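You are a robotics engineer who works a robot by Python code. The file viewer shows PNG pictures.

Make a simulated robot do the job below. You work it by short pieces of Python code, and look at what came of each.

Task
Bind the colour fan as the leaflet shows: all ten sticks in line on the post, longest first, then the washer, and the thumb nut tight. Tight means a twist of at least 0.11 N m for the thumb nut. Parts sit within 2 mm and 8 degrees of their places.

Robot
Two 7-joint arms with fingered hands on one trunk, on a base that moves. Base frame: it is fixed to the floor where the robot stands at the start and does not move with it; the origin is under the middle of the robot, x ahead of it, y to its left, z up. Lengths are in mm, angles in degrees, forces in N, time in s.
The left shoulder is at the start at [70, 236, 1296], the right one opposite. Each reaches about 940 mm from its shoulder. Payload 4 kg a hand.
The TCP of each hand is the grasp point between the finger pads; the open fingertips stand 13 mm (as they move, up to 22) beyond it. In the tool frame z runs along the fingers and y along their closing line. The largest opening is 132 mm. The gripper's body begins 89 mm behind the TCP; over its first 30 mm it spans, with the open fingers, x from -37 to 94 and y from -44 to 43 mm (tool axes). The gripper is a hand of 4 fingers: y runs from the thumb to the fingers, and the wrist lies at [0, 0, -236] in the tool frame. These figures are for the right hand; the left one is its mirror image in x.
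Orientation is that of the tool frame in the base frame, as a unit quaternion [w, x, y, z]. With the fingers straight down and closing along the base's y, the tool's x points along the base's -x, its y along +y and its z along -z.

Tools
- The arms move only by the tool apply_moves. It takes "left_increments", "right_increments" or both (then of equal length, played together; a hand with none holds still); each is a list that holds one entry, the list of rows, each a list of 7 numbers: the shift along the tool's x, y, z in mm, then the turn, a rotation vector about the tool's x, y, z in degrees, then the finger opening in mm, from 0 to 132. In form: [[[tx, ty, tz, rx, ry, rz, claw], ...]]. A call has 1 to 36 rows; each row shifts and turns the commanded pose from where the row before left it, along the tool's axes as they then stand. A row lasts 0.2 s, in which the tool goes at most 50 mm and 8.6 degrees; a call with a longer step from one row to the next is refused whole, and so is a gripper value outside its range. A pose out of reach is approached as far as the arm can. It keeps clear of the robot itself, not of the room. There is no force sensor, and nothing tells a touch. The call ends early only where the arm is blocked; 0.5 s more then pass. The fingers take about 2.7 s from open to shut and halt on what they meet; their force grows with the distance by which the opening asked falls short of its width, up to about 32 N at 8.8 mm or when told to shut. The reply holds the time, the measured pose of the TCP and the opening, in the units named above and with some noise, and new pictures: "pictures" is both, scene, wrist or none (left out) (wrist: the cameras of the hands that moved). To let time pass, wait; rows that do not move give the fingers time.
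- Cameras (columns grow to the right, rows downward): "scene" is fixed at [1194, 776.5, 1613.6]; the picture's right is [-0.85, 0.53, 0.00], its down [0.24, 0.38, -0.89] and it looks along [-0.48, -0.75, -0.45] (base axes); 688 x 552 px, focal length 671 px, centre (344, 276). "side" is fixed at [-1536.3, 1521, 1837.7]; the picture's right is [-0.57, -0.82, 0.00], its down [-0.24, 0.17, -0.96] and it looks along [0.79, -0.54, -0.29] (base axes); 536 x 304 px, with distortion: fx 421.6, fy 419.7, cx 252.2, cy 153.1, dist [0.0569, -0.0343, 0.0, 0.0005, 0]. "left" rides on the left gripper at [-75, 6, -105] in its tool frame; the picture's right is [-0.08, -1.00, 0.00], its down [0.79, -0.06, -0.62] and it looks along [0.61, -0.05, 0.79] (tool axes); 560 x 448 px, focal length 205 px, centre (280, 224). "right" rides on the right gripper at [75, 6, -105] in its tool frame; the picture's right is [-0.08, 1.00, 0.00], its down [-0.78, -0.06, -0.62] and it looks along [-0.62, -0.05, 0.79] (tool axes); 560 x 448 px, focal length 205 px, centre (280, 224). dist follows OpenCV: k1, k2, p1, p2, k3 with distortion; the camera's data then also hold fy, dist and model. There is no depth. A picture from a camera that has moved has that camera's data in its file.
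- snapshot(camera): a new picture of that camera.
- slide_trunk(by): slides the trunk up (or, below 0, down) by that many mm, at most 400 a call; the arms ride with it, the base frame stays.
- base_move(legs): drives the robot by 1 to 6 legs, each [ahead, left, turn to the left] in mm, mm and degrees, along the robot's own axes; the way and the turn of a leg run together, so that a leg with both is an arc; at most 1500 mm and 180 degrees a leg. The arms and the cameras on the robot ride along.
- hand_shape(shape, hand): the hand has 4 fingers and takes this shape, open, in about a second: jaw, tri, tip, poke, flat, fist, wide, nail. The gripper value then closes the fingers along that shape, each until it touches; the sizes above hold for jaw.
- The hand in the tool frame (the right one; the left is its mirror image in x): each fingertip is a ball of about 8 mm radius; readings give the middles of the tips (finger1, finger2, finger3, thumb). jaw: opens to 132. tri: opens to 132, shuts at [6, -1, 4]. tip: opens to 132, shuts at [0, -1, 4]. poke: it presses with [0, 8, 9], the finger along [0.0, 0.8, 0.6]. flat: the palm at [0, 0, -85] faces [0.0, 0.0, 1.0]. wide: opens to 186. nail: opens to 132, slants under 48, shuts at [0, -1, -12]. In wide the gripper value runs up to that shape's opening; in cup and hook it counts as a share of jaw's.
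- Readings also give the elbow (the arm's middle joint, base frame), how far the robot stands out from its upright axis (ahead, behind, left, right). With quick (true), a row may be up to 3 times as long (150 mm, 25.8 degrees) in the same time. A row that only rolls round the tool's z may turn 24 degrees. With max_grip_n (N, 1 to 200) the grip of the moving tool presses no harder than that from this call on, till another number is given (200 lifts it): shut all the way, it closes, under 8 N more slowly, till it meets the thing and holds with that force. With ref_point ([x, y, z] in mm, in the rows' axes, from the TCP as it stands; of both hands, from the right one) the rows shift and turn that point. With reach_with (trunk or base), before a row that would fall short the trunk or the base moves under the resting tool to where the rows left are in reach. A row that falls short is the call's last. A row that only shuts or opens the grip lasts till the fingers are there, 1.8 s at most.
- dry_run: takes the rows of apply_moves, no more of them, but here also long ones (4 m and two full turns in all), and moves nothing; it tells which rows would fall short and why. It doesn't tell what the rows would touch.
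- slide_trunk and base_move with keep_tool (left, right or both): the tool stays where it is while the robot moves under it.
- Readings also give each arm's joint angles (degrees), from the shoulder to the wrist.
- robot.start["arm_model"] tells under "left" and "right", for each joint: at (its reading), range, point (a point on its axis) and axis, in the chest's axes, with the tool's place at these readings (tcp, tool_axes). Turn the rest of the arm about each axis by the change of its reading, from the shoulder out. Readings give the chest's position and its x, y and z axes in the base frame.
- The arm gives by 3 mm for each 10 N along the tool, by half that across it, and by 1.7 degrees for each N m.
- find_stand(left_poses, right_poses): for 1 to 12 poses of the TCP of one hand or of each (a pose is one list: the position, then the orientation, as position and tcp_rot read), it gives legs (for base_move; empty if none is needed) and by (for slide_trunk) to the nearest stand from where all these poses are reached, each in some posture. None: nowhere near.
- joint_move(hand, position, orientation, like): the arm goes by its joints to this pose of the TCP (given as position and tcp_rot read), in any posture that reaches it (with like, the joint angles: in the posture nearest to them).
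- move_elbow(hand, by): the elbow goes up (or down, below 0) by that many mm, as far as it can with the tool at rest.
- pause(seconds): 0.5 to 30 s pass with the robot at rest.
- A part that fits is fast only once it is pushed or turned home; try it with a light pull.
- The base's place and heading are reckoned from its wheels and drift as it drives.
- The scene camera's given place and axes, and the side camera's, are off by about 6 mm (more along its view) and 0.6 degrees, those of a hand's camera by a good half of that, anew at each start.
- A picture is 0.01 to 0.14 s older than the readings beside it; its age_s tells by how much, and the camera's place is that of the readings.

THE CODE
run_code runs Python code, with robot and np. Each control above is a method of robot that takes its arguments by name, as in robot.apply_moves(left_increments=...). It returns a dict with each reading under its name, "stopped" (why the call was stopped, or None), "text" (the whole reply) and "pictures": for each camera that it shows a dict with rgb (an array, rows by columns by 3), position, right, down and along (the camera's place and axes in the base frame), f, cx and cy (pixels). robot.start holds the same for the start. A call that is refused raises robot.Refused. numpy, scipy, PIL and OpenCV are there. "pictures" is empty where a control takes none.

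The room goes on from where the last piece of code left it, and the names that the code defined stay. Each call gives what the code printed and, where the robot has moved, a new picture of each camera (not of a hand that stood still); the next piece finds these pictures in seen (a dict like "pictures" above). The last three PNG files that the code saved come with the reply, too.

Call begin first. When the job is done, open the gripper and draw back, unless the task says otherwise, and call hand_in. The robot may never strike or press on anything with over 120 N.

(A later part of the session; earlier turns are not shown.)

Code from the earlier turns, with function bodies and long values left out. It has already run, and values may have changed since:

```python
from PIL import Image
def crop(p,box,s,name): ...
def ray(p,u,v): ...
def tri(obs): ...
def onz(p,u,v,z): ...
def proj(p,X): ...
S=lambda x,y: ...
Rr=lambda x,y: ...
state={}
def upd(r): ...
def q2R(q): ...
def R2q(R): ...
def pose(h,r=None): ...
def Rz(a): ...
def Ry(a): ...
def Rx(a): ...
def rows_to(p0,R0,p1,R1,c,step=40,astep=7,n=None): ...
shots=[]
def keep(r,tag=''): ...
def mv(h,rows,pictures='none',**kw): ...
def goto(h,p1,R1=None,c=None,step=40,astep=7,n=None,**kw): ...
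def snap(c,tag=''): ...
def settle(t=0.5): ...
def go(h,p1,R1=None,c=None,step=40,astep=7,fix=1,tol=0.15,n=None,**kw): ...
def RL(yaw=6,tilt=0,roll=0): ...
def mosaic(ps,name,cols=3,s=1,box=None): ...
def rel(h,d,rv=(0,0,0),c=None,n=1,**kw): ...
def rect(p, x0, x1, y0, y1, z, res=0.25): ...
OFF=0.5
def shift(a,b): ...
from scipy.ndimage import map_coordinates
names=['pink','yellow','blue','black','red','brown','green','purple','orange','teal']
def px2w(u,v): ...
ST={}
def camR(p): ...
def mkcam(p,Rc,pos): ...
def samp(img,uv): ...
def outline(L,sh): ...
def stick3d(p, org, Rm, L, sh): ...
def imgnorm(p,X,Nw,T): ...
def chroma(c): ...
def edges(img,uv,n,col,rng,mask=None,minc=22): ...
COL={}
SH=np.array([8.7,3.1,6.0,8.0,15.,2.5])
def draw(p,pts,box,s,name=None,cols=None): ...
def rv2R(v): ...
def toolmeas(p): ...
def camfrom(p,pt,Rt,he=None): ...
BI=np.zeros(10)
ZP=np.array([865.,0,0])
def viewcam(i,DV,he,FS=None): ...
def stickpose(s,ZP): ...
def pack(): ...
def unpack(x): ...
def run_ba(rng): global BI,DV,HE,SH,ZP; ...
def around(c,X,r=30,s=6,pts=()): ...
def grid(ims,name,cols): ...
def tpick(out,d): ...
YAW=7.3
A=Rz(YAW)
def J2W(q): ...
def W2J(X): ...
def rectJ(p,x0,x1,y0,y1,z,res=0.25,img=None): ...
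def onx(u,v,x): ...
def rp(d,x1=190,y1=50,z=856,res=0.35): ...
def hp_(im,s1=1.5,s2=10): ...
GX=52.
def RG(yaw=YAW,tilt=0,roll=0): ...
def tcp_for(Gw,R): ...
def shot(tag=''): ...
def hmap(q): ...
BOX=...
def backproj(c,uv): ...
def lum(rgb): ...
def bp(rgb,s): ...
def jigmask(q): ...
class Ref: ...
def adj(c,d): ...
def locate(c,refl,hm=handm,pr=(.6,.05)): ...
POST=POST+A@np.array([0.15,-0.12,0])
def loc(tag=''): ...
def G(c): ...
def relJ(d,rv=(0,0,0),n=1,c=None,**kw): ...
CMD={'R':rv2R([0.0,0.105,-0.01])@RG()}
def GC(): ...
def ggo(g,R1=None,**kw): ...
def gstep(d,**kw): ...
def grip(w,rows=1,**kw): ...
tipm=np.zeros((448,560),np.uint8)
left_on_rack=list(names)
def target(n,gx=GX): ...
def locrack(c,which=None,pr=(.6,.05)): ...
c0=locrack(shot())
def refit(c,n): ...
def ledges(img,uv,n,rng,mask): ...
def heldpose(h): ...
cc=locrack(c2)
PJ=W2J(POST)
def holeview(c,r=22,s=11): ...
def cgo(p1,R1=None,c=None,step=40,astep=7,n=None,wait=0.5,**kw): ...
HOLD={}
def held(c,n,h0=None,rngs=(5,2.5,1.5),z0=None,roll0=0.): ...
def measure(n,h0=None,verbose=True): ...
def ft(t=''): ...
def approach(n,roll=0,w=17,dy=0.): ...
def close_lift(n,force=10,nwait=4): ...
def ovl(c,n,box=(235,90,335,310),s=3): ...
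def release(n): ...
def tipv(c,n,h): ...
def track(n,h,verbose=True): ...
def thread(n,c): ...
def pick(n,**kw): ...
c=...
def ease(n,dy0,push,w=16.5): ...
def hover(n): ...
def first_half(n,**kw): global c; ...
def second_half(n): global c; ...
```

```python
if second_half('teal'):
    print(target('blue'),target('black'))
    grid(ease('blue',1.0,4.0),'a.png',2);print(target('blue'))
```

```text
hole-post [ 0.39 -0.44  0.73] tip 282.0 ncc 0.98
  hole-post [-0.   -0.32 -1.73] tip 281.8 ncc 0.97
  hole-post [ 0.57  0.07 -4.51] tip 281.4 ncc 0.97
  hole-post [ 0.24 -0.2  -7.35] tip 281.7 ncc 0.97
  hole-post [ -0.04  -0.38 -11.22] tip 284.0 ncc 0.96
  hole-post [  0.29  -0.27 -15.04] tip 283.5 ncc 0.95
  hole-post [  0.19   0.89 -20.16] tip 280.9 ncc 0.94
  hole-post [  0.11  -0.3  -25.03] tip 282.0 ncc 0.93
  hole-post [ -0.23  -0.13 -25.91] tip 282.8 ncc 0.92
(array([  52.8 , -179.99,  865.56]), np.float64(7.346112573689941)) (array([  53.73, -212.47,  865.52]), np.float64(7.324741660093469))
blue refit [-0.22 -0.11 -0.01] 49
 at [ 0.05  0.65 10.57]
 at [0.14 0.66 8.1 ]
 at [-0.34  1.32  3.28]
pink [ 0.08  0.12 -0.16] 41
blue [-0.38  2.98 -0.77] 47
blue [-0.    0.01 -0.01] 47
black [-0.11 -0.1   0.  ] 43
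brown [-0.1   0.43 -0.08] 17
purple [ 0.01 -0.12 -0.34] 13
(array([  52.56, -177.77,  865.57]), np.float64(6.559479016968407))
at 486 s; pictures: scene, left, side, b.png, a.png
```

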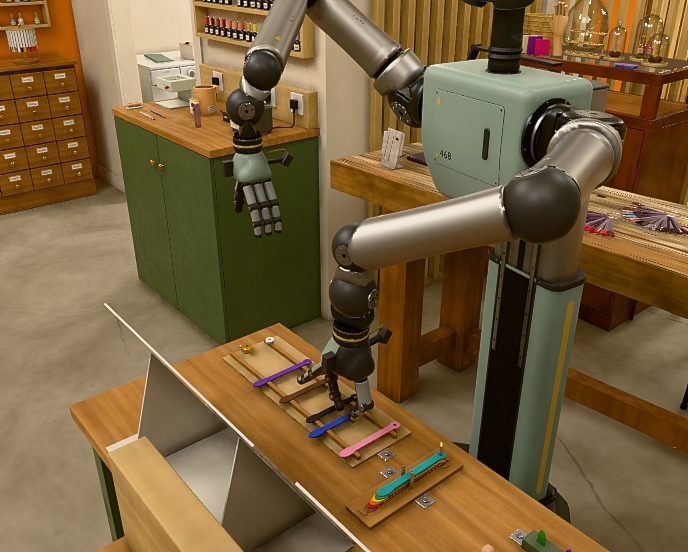

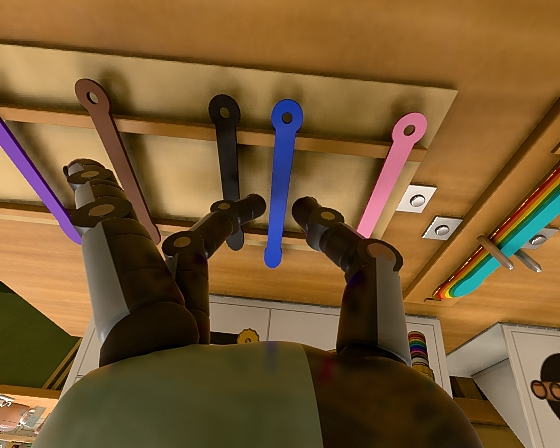

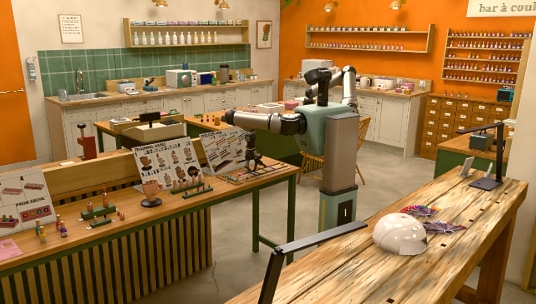

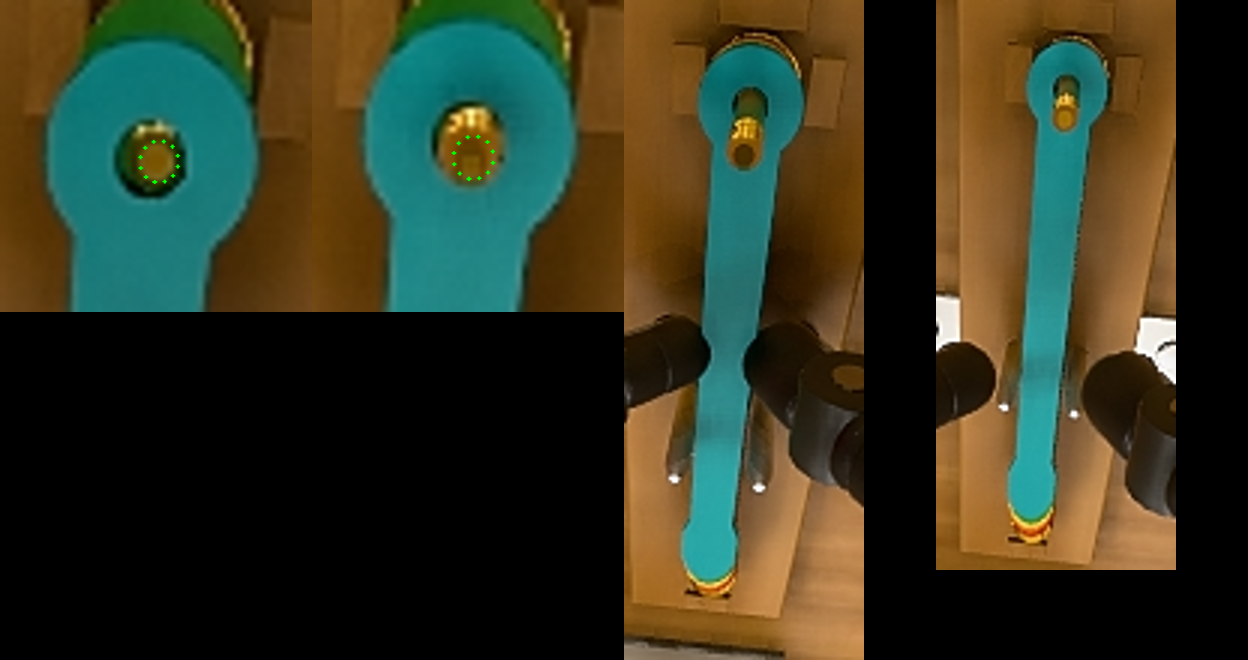

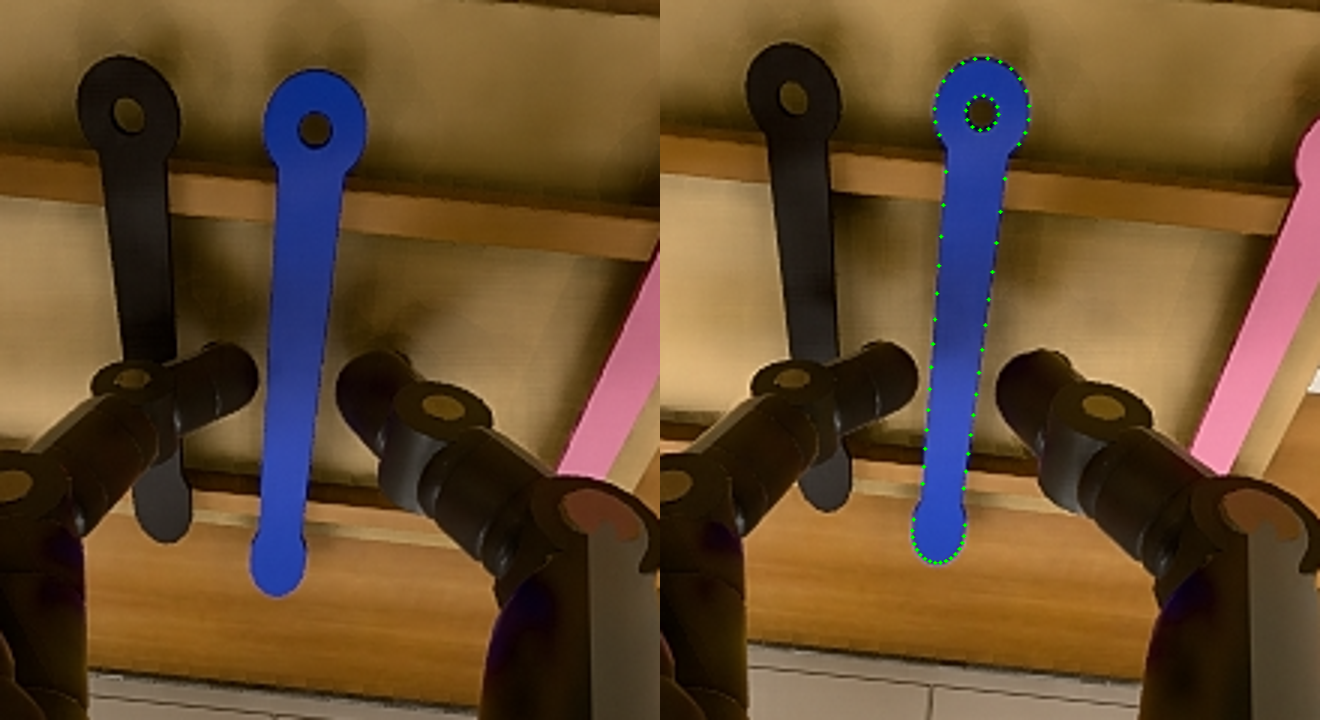

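```python
POST=POST+A@np.array([0,-0.2,0]);PJ=W2J(POST)
first_half('blue',w=16.5,dy=0.6)
```

```text
blue refit [ 0.01  0.05 -0.02] 52 G-GC [ 0.58 -0.77  1.52] 177 0.23 w 15.5
 at [-0.06  0.73 12.15]
 at [-0.65  0.81  4.27]
 at [-0.01 -0.04  1.26]
 at [-0.07  0.1   0.72]
took 2.8999999999999773 width 9.1 z0 0.718527658195967 [-52.37  -0.34   1.79  -0.05   1.01   0.3 ] [-51.79   1.11   1.21   0.05   1.12  -0.17]
True
hole-post [ 0.87 -0.01 14.74] ang [ 0.07  0.37 -0.17] h [-51.71   1.02  -0.09  -0.07   0.65  -0.11] n 39 0.11 ncc 0.97 G [ 52.98  -1.44 915.32]
  hole-post [ 0.56 -0.1   6.6 ] tip 280.3 ncc 0.98
  hole-post [-0.8   0.89  3.3 ] tip 280.0 ncc 0.98
  hole-post [-0.35 -0.31  3.31] tip 280.2 ncc 0.98
at 511 s; pictures: scene, left, side, a.png
```

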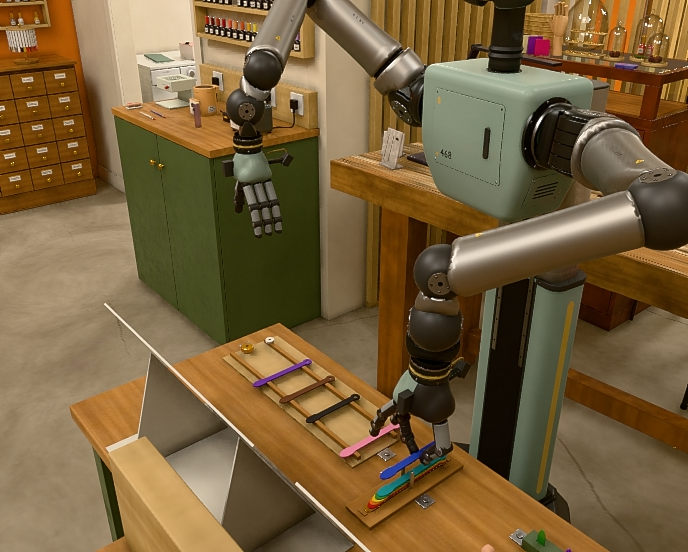

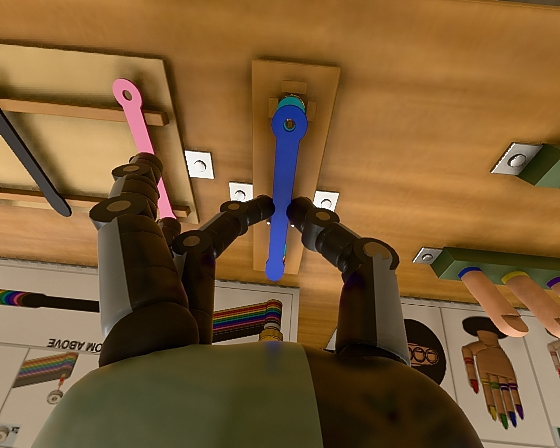

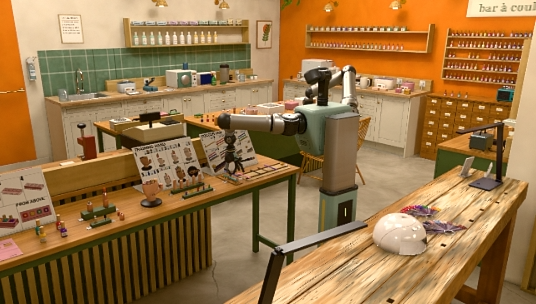

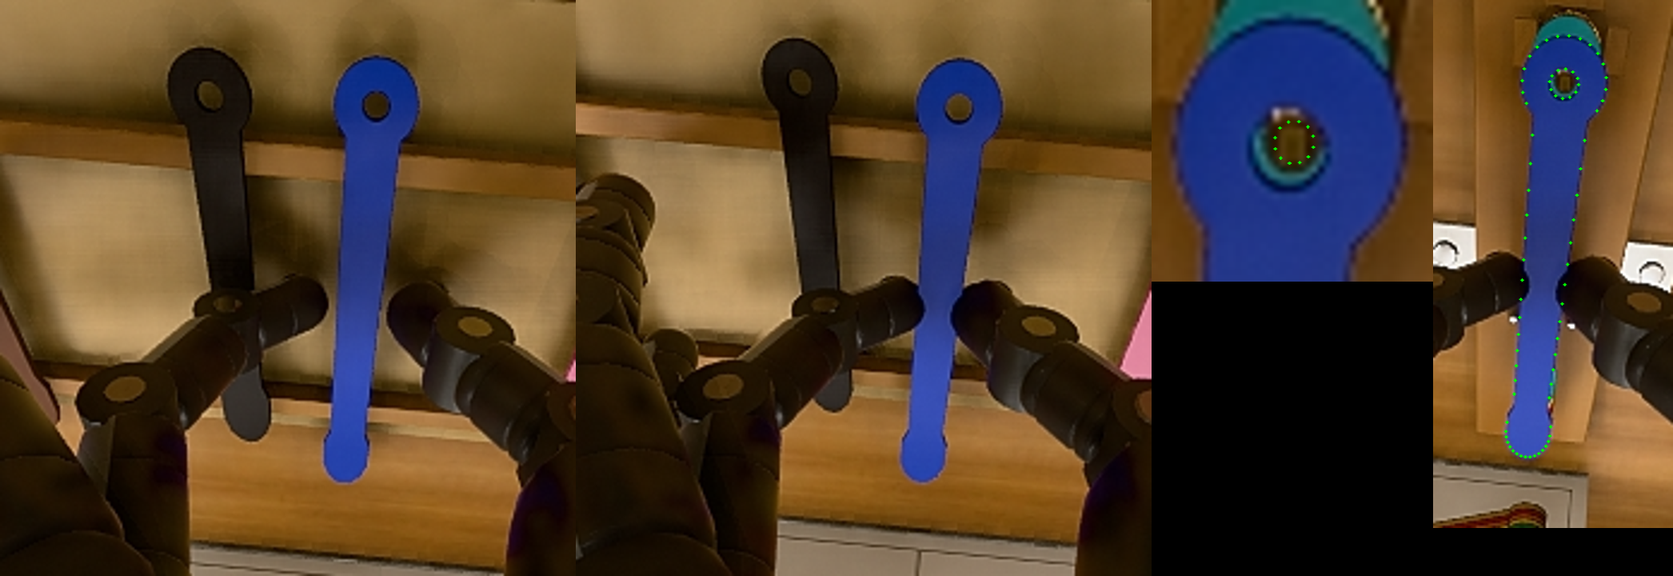

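```python
if second_half('blue'): first_half('purple',w=17.5,dy=0.)
```

```text
hole-post [-0.14 -0.67  1.16] tip 280.3 ncc 0.98
  hole-post [-0.05  0.23 -1.42] tip 280.2 ncc 0.97
  hole-post [ 0.24 -0.1  -4.32] tip 279.3 ncc 0.97
  hole-post [-0.44  0.17 -6.56] tip 279.2 ncc 0.97
  hole-post [  0.6   -0.15 -10.97] tip 276.0 ncc 0.96
  hole-post [  0.72   0.35 -14.67] tip 278.5 ncc 0.96
  hole-post [ -0.29   0.94 -19.26] tip 278.3 ncc 0.95
  hole-post [ -0.3   -0.31 -24.37] tip 280.5 ncc 0.93
purple refit [-0.09 -0.15  0.02] 52 G-GC [-2.39  0.3   2.42] 155 0.24 w 18.5
 at [ 1.07 -0.08 11.  ]
 at [0.71 0.69 5.81]
 at [-0.93  0.76  0.6 ]
took 2.7000000000000455 width 10.1 z0 0.6033259442028793 [-51.01  -0.91   0.06  -0.1    0.76   0.09] [-51.     0.34   1.68   0.03   1.48  -0.28]
True
hole-post [ 0.73  0.25 13.72] ang [-0.11  0.06 -0.3 ] h [-50.67   0.32  -0.2   -0.23   0.35  -0.19] n 53 0.12 ncc 0.97 G [ 51.79  -0.52 914.42]
  hole-post [ 1.1  -0.63 13.97] tip 277.8 ncc 0.97
  hole-post [-0.15  0.28  8.98] tip 277.8 ncc 0.98
  hole-post [-0.94 -0.5   2.28] tip 277.6 ncc 0.97
  hole-post [ 0.07 -0.21  2.34] tip 277.6 ncc 0.98
at 553 s; pictures: scene, side, b.png, a.png
```

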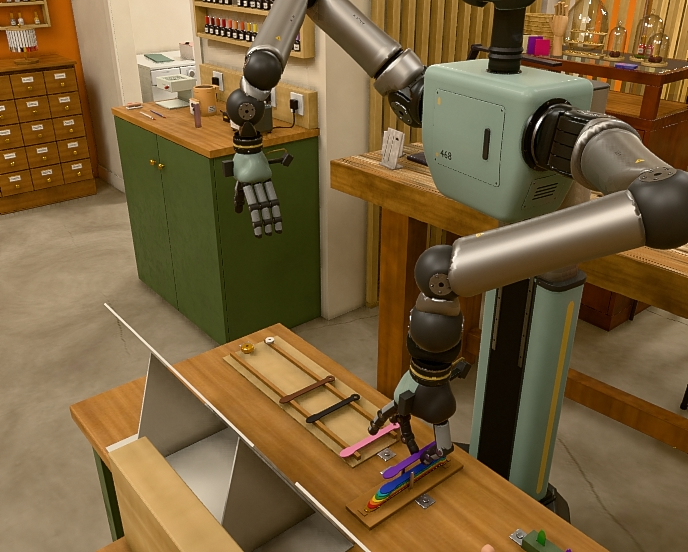

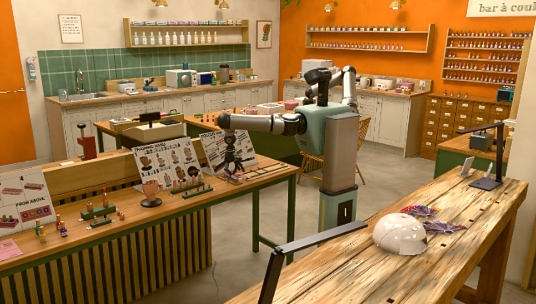

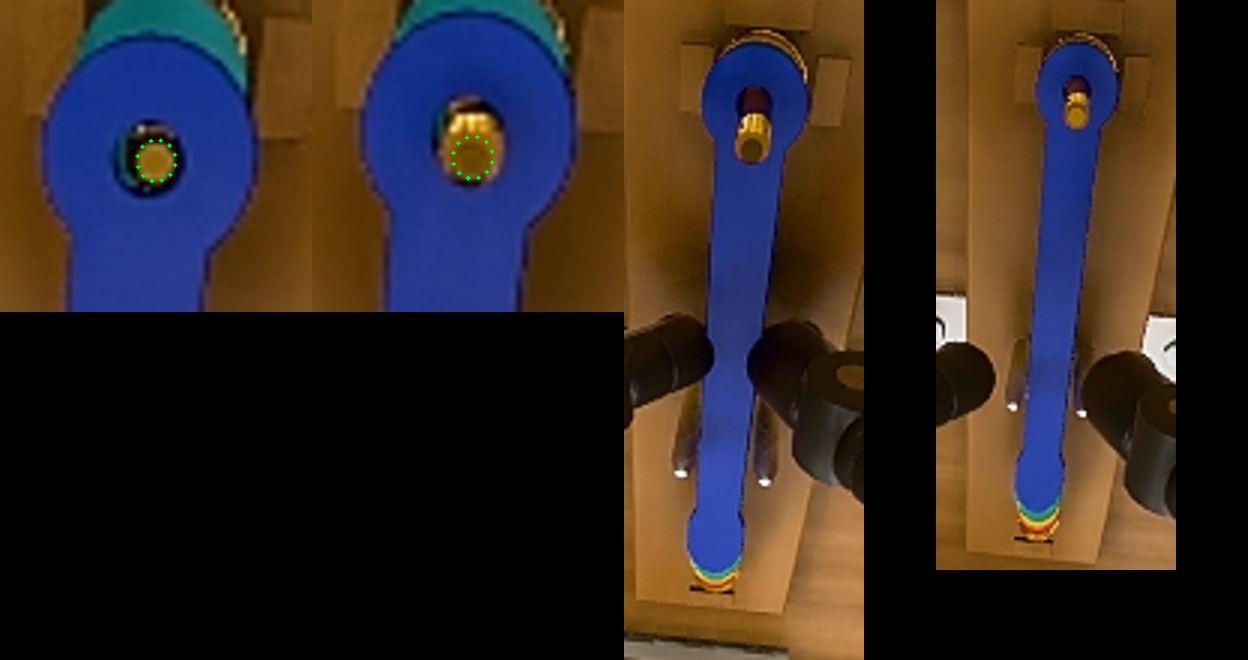

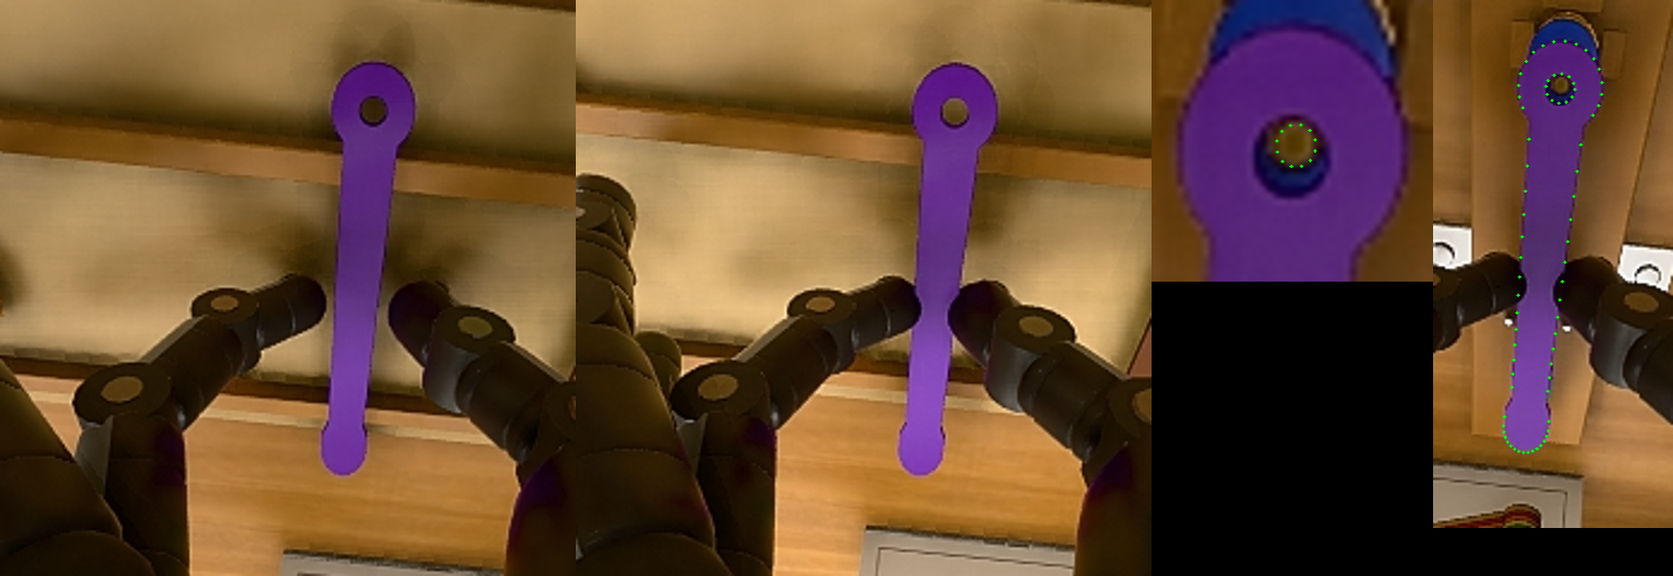

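```python
if second_half('purple'): first_half('pink',w=17.5,dy=0.)
```

```text
hole-post [0.83 0.27 1.39] tip 277.6 ncc 0.97
  hole-post [-0.29 -0.42 -2.2 ] tip 277.6 ncc 0.97
  hole-post [-0.32  0.68 -5.8 ] tip 277.1 ncc 0.97
  hole-post [-0.14  0.24 -8.45] tip 277.2 ncc 0.96
  hole-post [ -0.07   0.06 -11.75] tip 277.2 ncc 0.96
  hole-post [ -0.39   0.18 -16.91] tip 276.9 ncc 0.95
  hole-post [  0.26   0.56 -21.6 ] tip 277.4 ncc 0.93
pink refit [-0.01 -0.01  0.05] 50 G-GC [-0.26 -1.23  3.61] 90 0.22 w 18.4
 at [-0.36  0.49 11.08]
 at [-0.29  0.13  3.71]
 at [-0.04 -0.77  0.87]
took 2.699999999999932 width 10.2 z0 0.8686513583909345 [-51.53   0.68  -2.31  -0.    -0.08   0.1 ] [-51.45  -0.09  -0.58   0.01   0.47   0.12]
True
hole-post [-2.36 -0.62 14.88] ang [ 0.25 -0.02 -0.51] h [-51.74  -0.09  -0.78   0.2    0.13   0.07] n 52 0.12 ncc 0.97 G [ 49.77  -1.42 916.04]
  hole-post [-2.06 -0.08 14.9 ] tip 274.3 ncc 0.97
  hole-post [-0.24  0.33  6.87] tip 274.1 ncc 0.98
  hole-post [0.31 0.65 3.2 ] tip 274.1 ncc 0.97
  hole-post [0.36 0.73 3.26] tip 274.1 ncc 0.97
  hole-post [ 0.07 -0.57  3.25] tip 274.1 ncc 0.98
  hole-post [ 0.13 -0.54  3.28] tip 274.1 ncc 0.98
  hole-post [ 0.12 -0.54  3.26] tip 274.1 ncc 0.98
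at 592 s; pictures: scene, side, b.png, a.png
```

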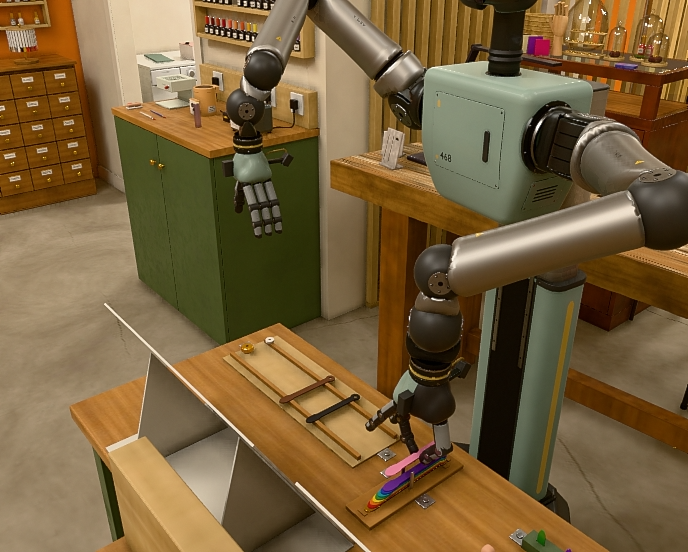

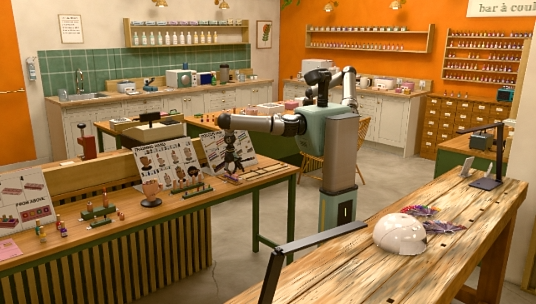

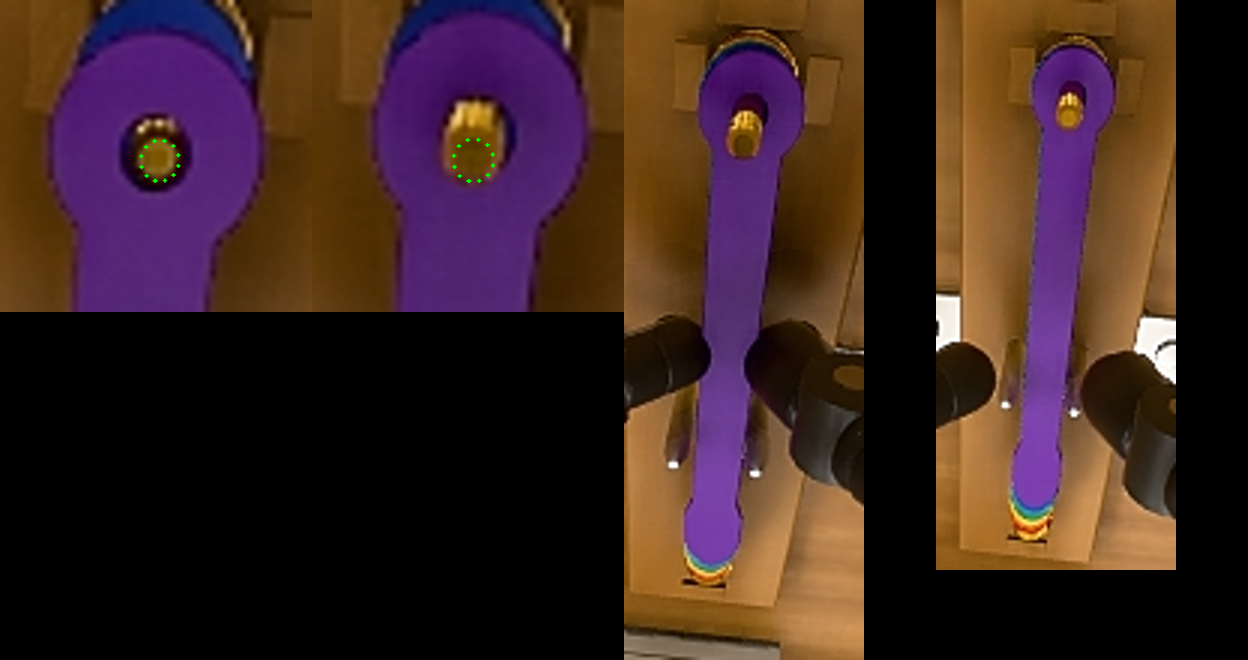

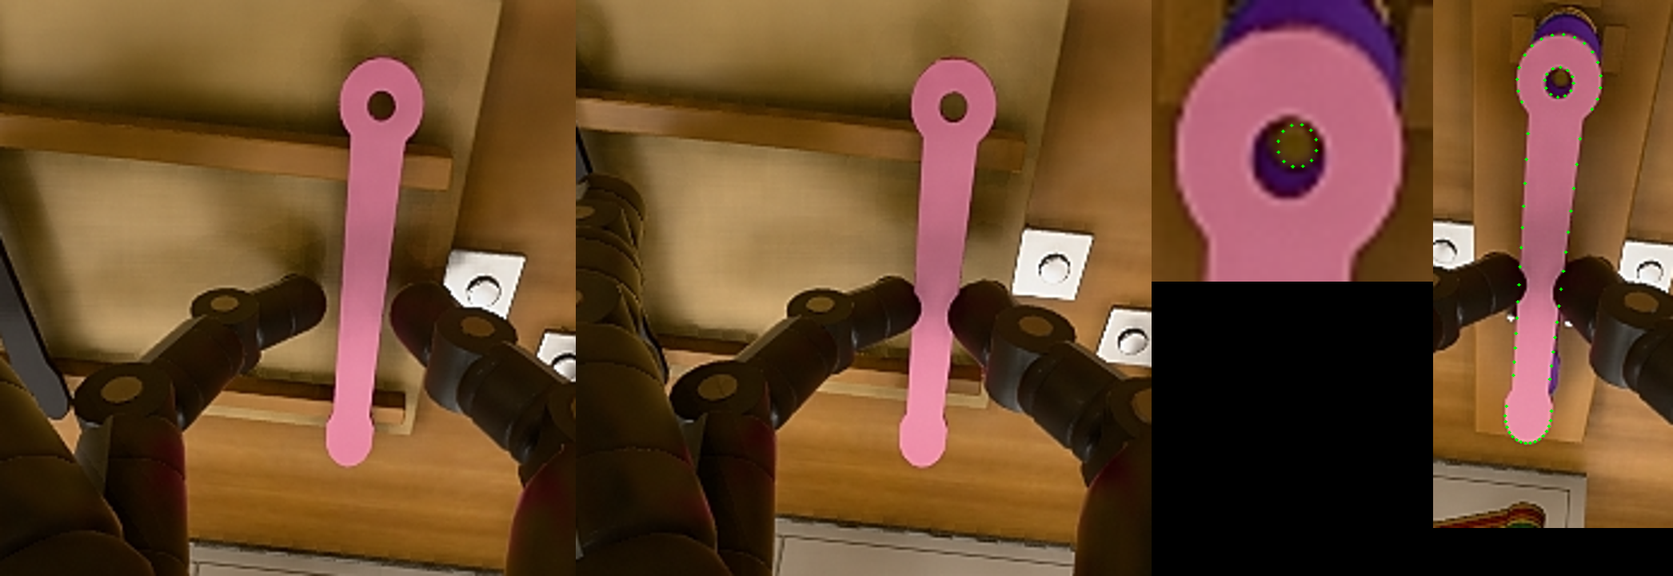

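```python
ok=second_half('pink')
edges_chroma=edges
def edges_rgb(img,uv,n,col,rng,mask=None,minc=7):
    ss=np.arange(-rng,rng+0.01,0.125);pts=uv[:,None]+n[:,None]*ss[None,:,None]
    f=lambda q:np.stack([map_coordinates(np.sqrt(img[...,k].astype(np.float32))*16,[q[...,1]-OFF,q[...,0]-OFF],order=3,mode='nearest') for k in range(3)],-1)
    a=f(pts+0.75*n[:,None]);b=f(pts-0.75*n[:,None]);inn=f(pts-2.5*n[:,None])
    d=np.linalg.norm(inn-np.sqrt(np.array(col))*16,axis=-1)
    Gd=(a-b)@np.array([.15,.8,.05]);sc=Gd-0.25*d;k=sc.argmax(1);i=np.arange(len(uv))
    obs=uv+n*ss[k][:,None];ok=(Gd[i,k]>minc)&(k>0)&(k<len(ss)-1)&(d[i,k]<70)
    ui=np.clip(obs.astype(int),0,[559,447]);ok&=(obs[:,0]>4)&(obs[:,0]<556)&(obs[:,1]>4)
    if mask is not None: ok&=mask[ui[:,1],ui[:,0]]==0
    return obs,ok
def edges(img,uv,n,col,rng,mask=None,**kw):
    if col is COL['brown'] or col is COL['black']: return edges_rgb(img,uv,n,col,rng,mask)
    return edges_chroma(img,uv,n,col,rng,mask,**kw)
BI[names.index('black')]=0.1;BI[names.index('brown')]=0.1
ims=[]
for k in (c0,cc):
    pts=[]
    for m in('brown','black'):
        s,kk=refit(k,m);print(m,(s-ST[m])[:3],kk)
        X,Nw,T=stick3d(k,*stickpose(ST[m],ZP),ST[m][3],SH);uv,nn=imgnorm(k,X,Nw,T);o,okk=edges(k['rgb'],uv,nn,COL[m],2.5,tipm);pts.append(o[okk])
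    ims.append(draw(k,pts,(190,80,390,280),4))
grid(ims,'a.png',2)
```

```text
hole-post [ 0.29 -0.89  1.58] tip 274.1 ncc 0.97
  hole-post [-0.01  0.25 -0.3 ] tip 274.3 ncc 0.97
  hole-post [-0.11 -0.13 -3.22] tip 274.3 ncc 0.97
  hole-post [-0.05 -0.46 -6.43] tip 274.1 ncc 0.97
  hole-post [ -0.13   0.11 -11.26] tip 273.9 ncc 0.96
  hole-post [  0.03   0.51 -15.8 ] tip 273.7 ncc 0.95
  hole-post [  0.35   0.18 -18.73] tip 273.0 ncc 0.94
brown [-0.19  0.26  0.04] 41
black [-0.18 -0.01  0.01] 23
brown [-0.28  0.32  0.09] 42
black [-0.36 -0.03  0.02] 33
at 606 s; pictures: scene, left, side, b.png, a.png
```

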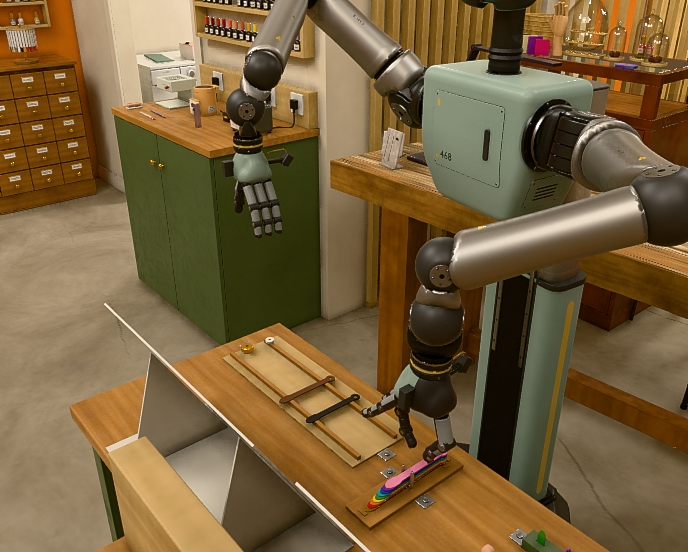

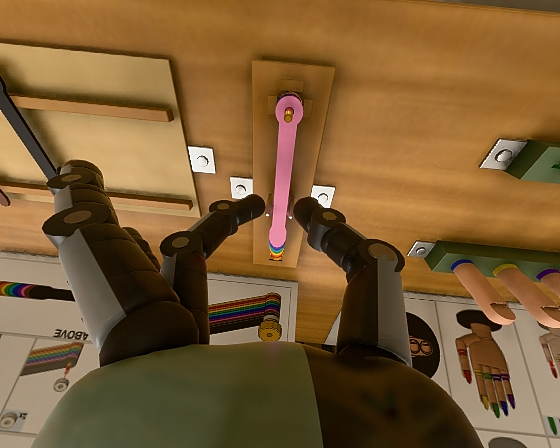

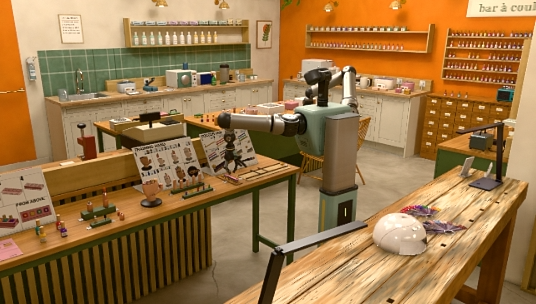

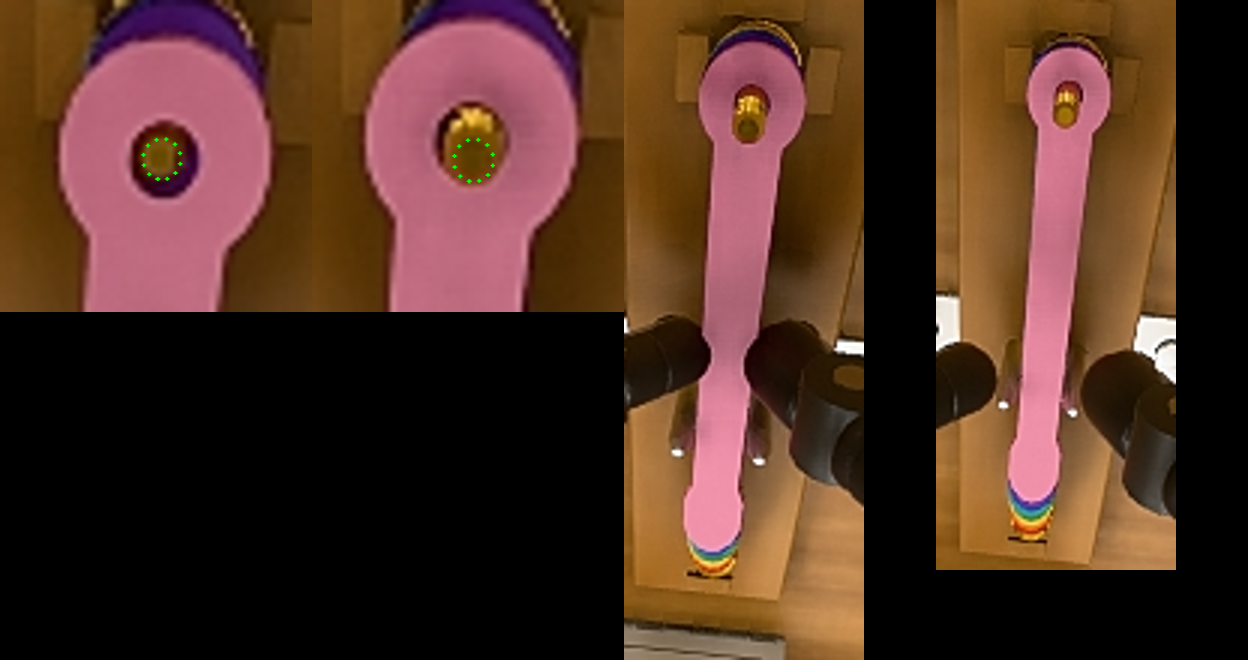

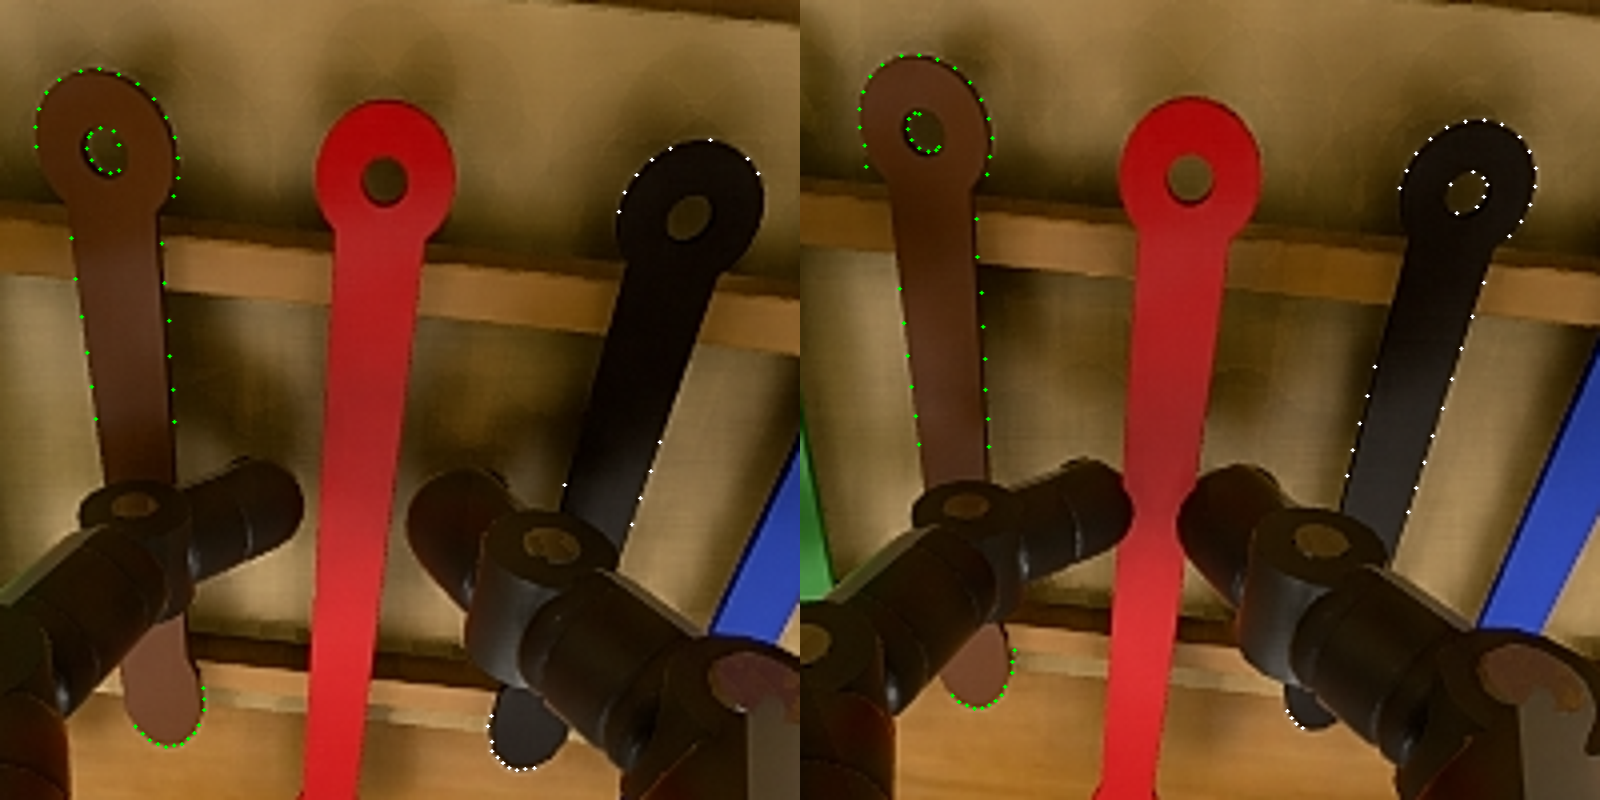

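```python
COL['black'][:]=[26,21,17]
def approach(n,roll=0,w=17,dy=0.):
    tg,yaw=target(n)
    if GC()[2]<915:gstep([0,0,918-GC()[2]],step=15)
    ggo([tg[0],tg[1],918],RG(yaw,0,roll),c=w+6);ggo([tg[0],tg[1],886],step=12,c=w)
    c=locrack(shot());print(n,'G-GC',G(c)-GC(),c['d'],c['n'],round(c['res'],2),'w',state['left_gripper_width'])
    aim=tg+[0,dy,0.1]
    for z in (877,870,None):
        t=aim.copy()
        if z:t[2]=z
        ggo(GC()+t-G(c),RG(yaw,0,roll),step=2.5);c=locrack(shot());print(' at',G(c)-tg,c['d'][:3],c['n'])
    for i in range(2):
        e=aim-G(c)
        gstep([0,0.7*e[1],-0.7],step=1);z0=G(c)[2];c=locrack(shot());print(' at',G(c)-tg,c['d'][:3],c['n'])
        if abs(G(c)[2]-z0)<0.35 and G(c)[2]-tg[2]<1.3:break
    HOLD.update(n=n,z0=0.75,roll=-roll/2,c0=c,tg=tg,hroll=roll)
    return c
first_half('brown',w=17.5,dy=0.)
```

```text
brown G-GC [-2.74 -1.74  5.01] [-0.35 -0.71  1.02  0.02  0.03  0.03] 88 0.27 w 17.9
 at [ 0.75  0.54 11.73] [-0.26 -0.51  1.35] 90
 at [0.07 0.21 4.57] [-0.17 -0.79  1.3 ] 86
cgo: off by [-1.64  0.91  6.5 ]
 at [1.16 0.59 2.02] [ 0.13 -0.49  1.05] 85
cgo: off by [-0.8  -1.68  7.9 ]
 at [ 1.08 -0.16  2.36] [ 0.24 -0.2   0.73] 88
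cgo: off by [-0.88 -1.79  8.5 ]
 at [ 1.06 -0.15  2.36] [ 0.31 -0.17  0.81] 87
NOT CLOSING [ 1.06 -0.15  2.36]
False
at 619 s; pictures: scene, left, side, a.png
```

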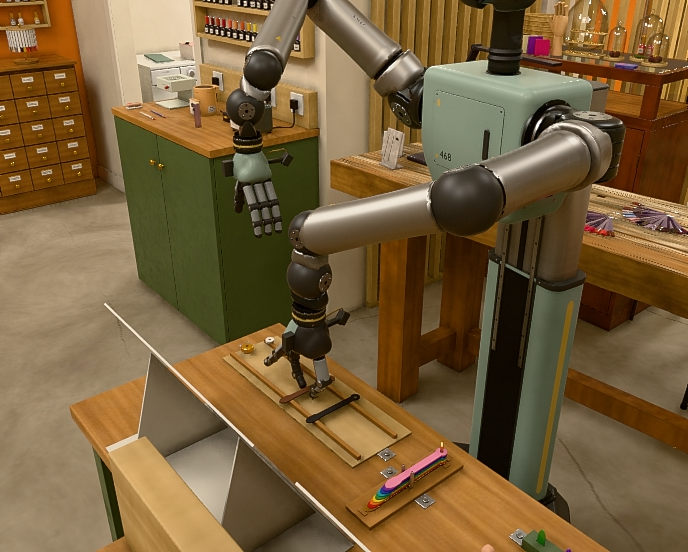

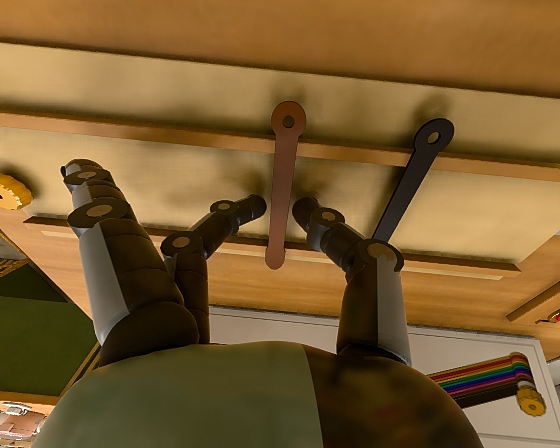

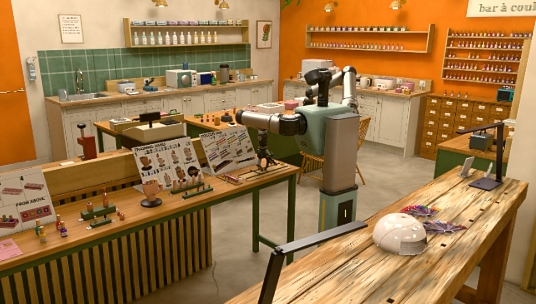

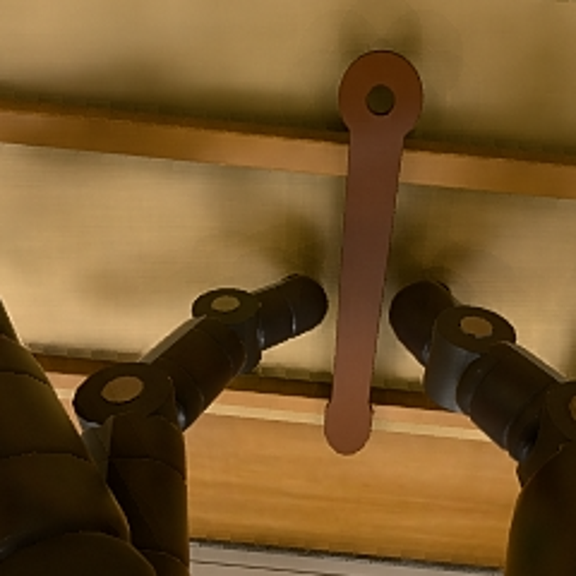

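```python
gstep([0,0,2.5]);c=locrack(shot());print(G(c)-HOLD['tg'],G(c)-GC(),c['d'][:3])
BOX.insert(0,(10.5,19.5,-489,-92,864.));BOX.insert(0,(95.5,104.5,-489,-92,864.))
ST0y=[-108.1,-143.5,-180,-212.5,-251.8,-287.8,-323.6,-359.6,-395.6,-429.8]
def rackmask(q):
    x,y=q[:,0],q[:,1];m=(x>-70)&(x<30)&(y>-470)&(y<-70)
    for yy in ST0y: m&=~((np.abs(y-yy)<15)&(x>-14))
    return m
RR=Ref(c0,rackmask,tipm)
o=locate(shot(),[RR],tipm);print('dense',G(o)-HOLD['tg'],o['d'],o['ncc'],'red was',G(c0)-target('red')[0])
print([ (np.round(G(camfrom(p,*toolmeas(p))|dict(zip(('pt','Rt'),toolmeas(p))))[2]-HOLD['tg'][2],2)) for p in shots[-6:]])
```

```text
cgo: off by [-1.08 -1.89  6.1 ]
[ 0.02 -1.13  2.58] [-1.89 -1.83  6.56] [ 0.59 -0.8   0.72]
dense [ 0.03 -0.38  1.82] [ 0.49 -0.05 -0.04 -0.01 -0.01  0.01] 0.8704023653312482 red was [-0.68  0.67  1.03]
[np.float64(3.28), np.float64(0.97), np.float64(1.63), np.float64(1.55), np.float64(1.86), np.float64(1.86)]
at 621 s; pictures: scene, side
```

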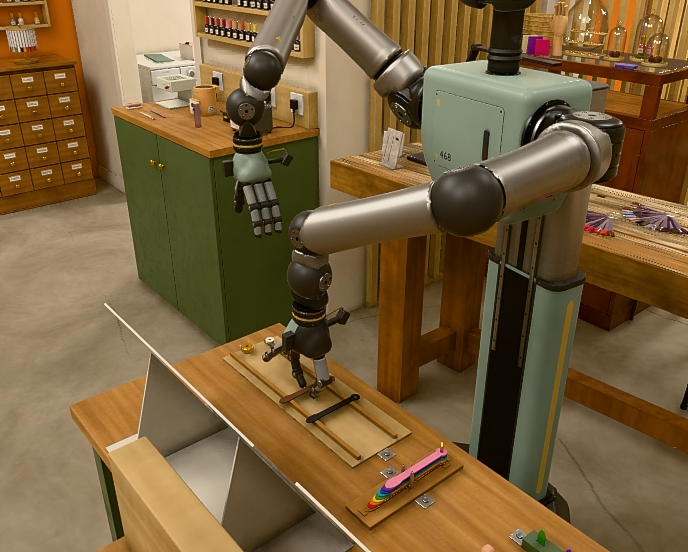

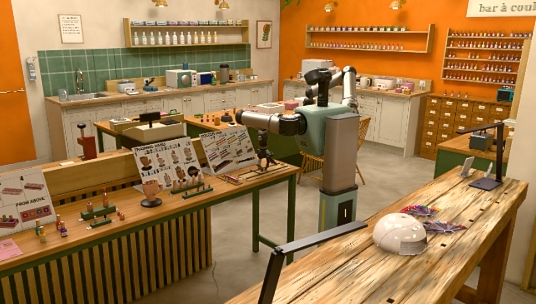

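```python
HOLD['c0']=c
vs,c2=close_lift('brown');grid(vs,'a.png',2)
print(G(c2)-GC())
```

```text
took 2.7999999999999545 width 6.7 z0 0.75 [-52.2    1.41  -1.02  -0.17   0.39  -0.15] [-51.81  -0.15   0.11   0.11   0.72   0.04]
[-0.29 -1.17  3.  ]
at 624 s; pictures: scene, left, side, a.png
```

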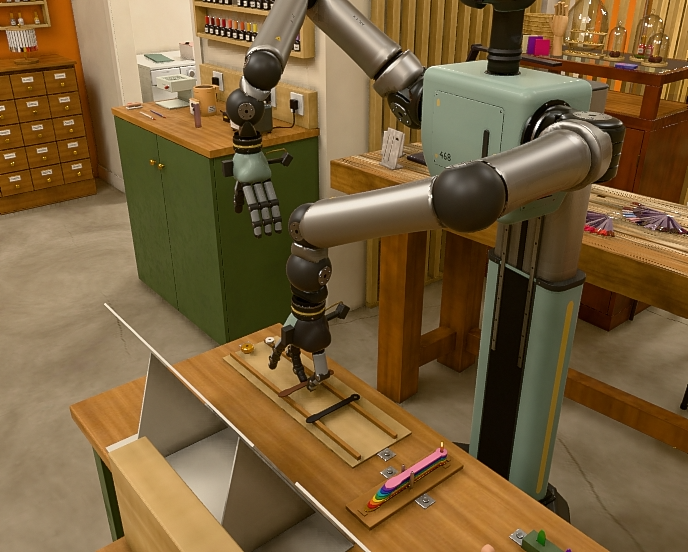

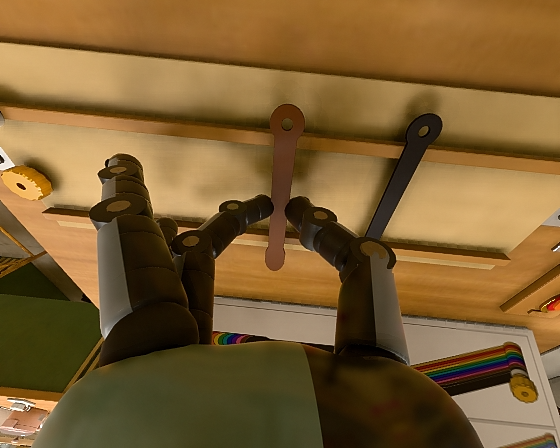

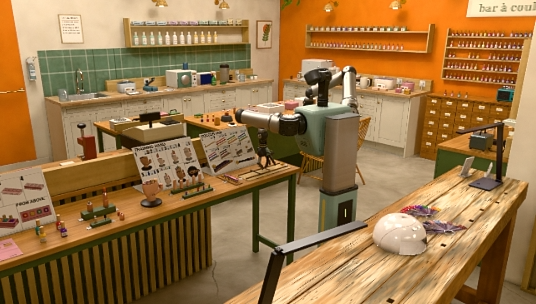

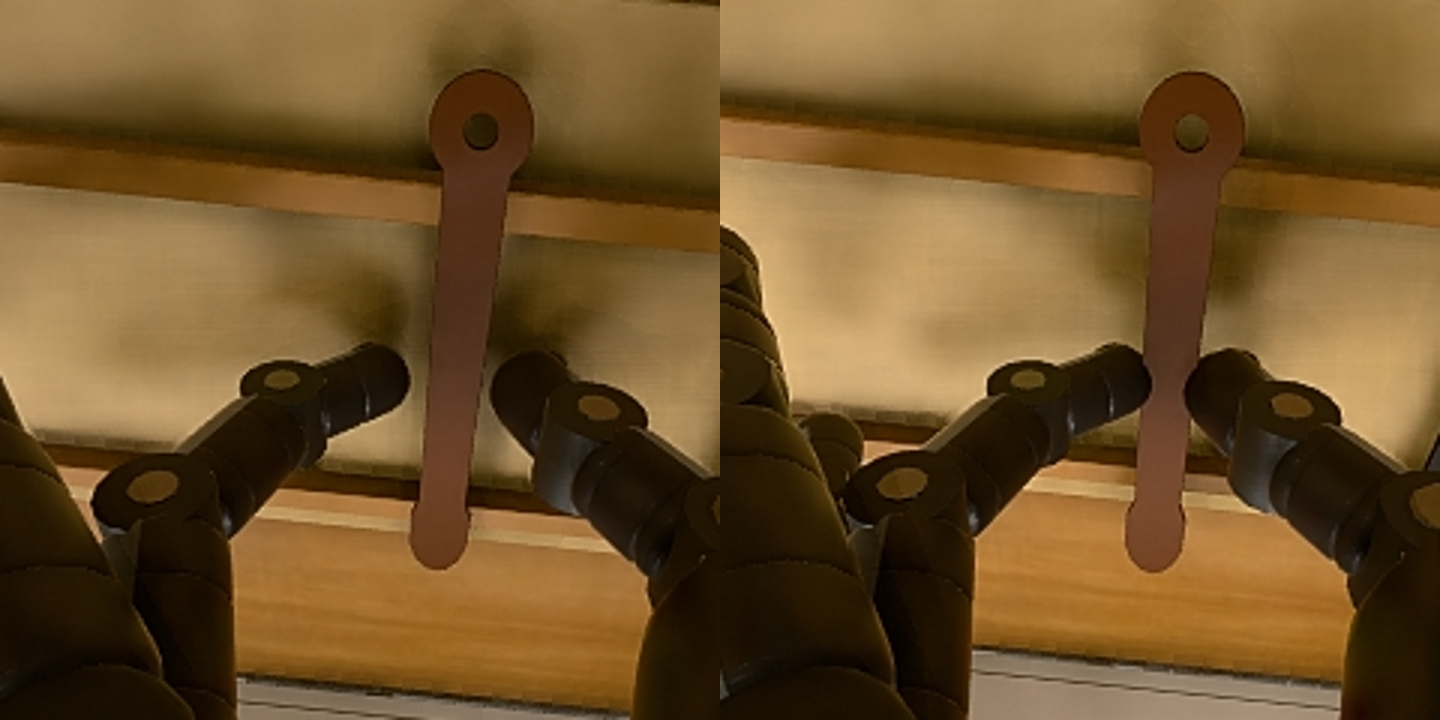

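```python
CMD['p']=CMD['p']+[0,0,3]
c=hover('brown');grid([holeview(c),ovl(c,'brown')],'a.png',2)
```

```text
hole-post [-0.3  -1.25 14.7 ] ang [ 0.16 -0.09 -0.02] h [-51.77  -0.08  -0.56  -0.03   0.23   0.09] n 46 0.12 ncc 0.97 G [ 51.87  -1.62 915.8 ]
  hole-post [-1.83 -1.08  5.67] tip 272.2 ncc 0.98
  hole-post [ 0.16 -0.45  4.19] tip 272.4 ncc 0.98
at 634 s; pictures: scene, left, side, a.png
```

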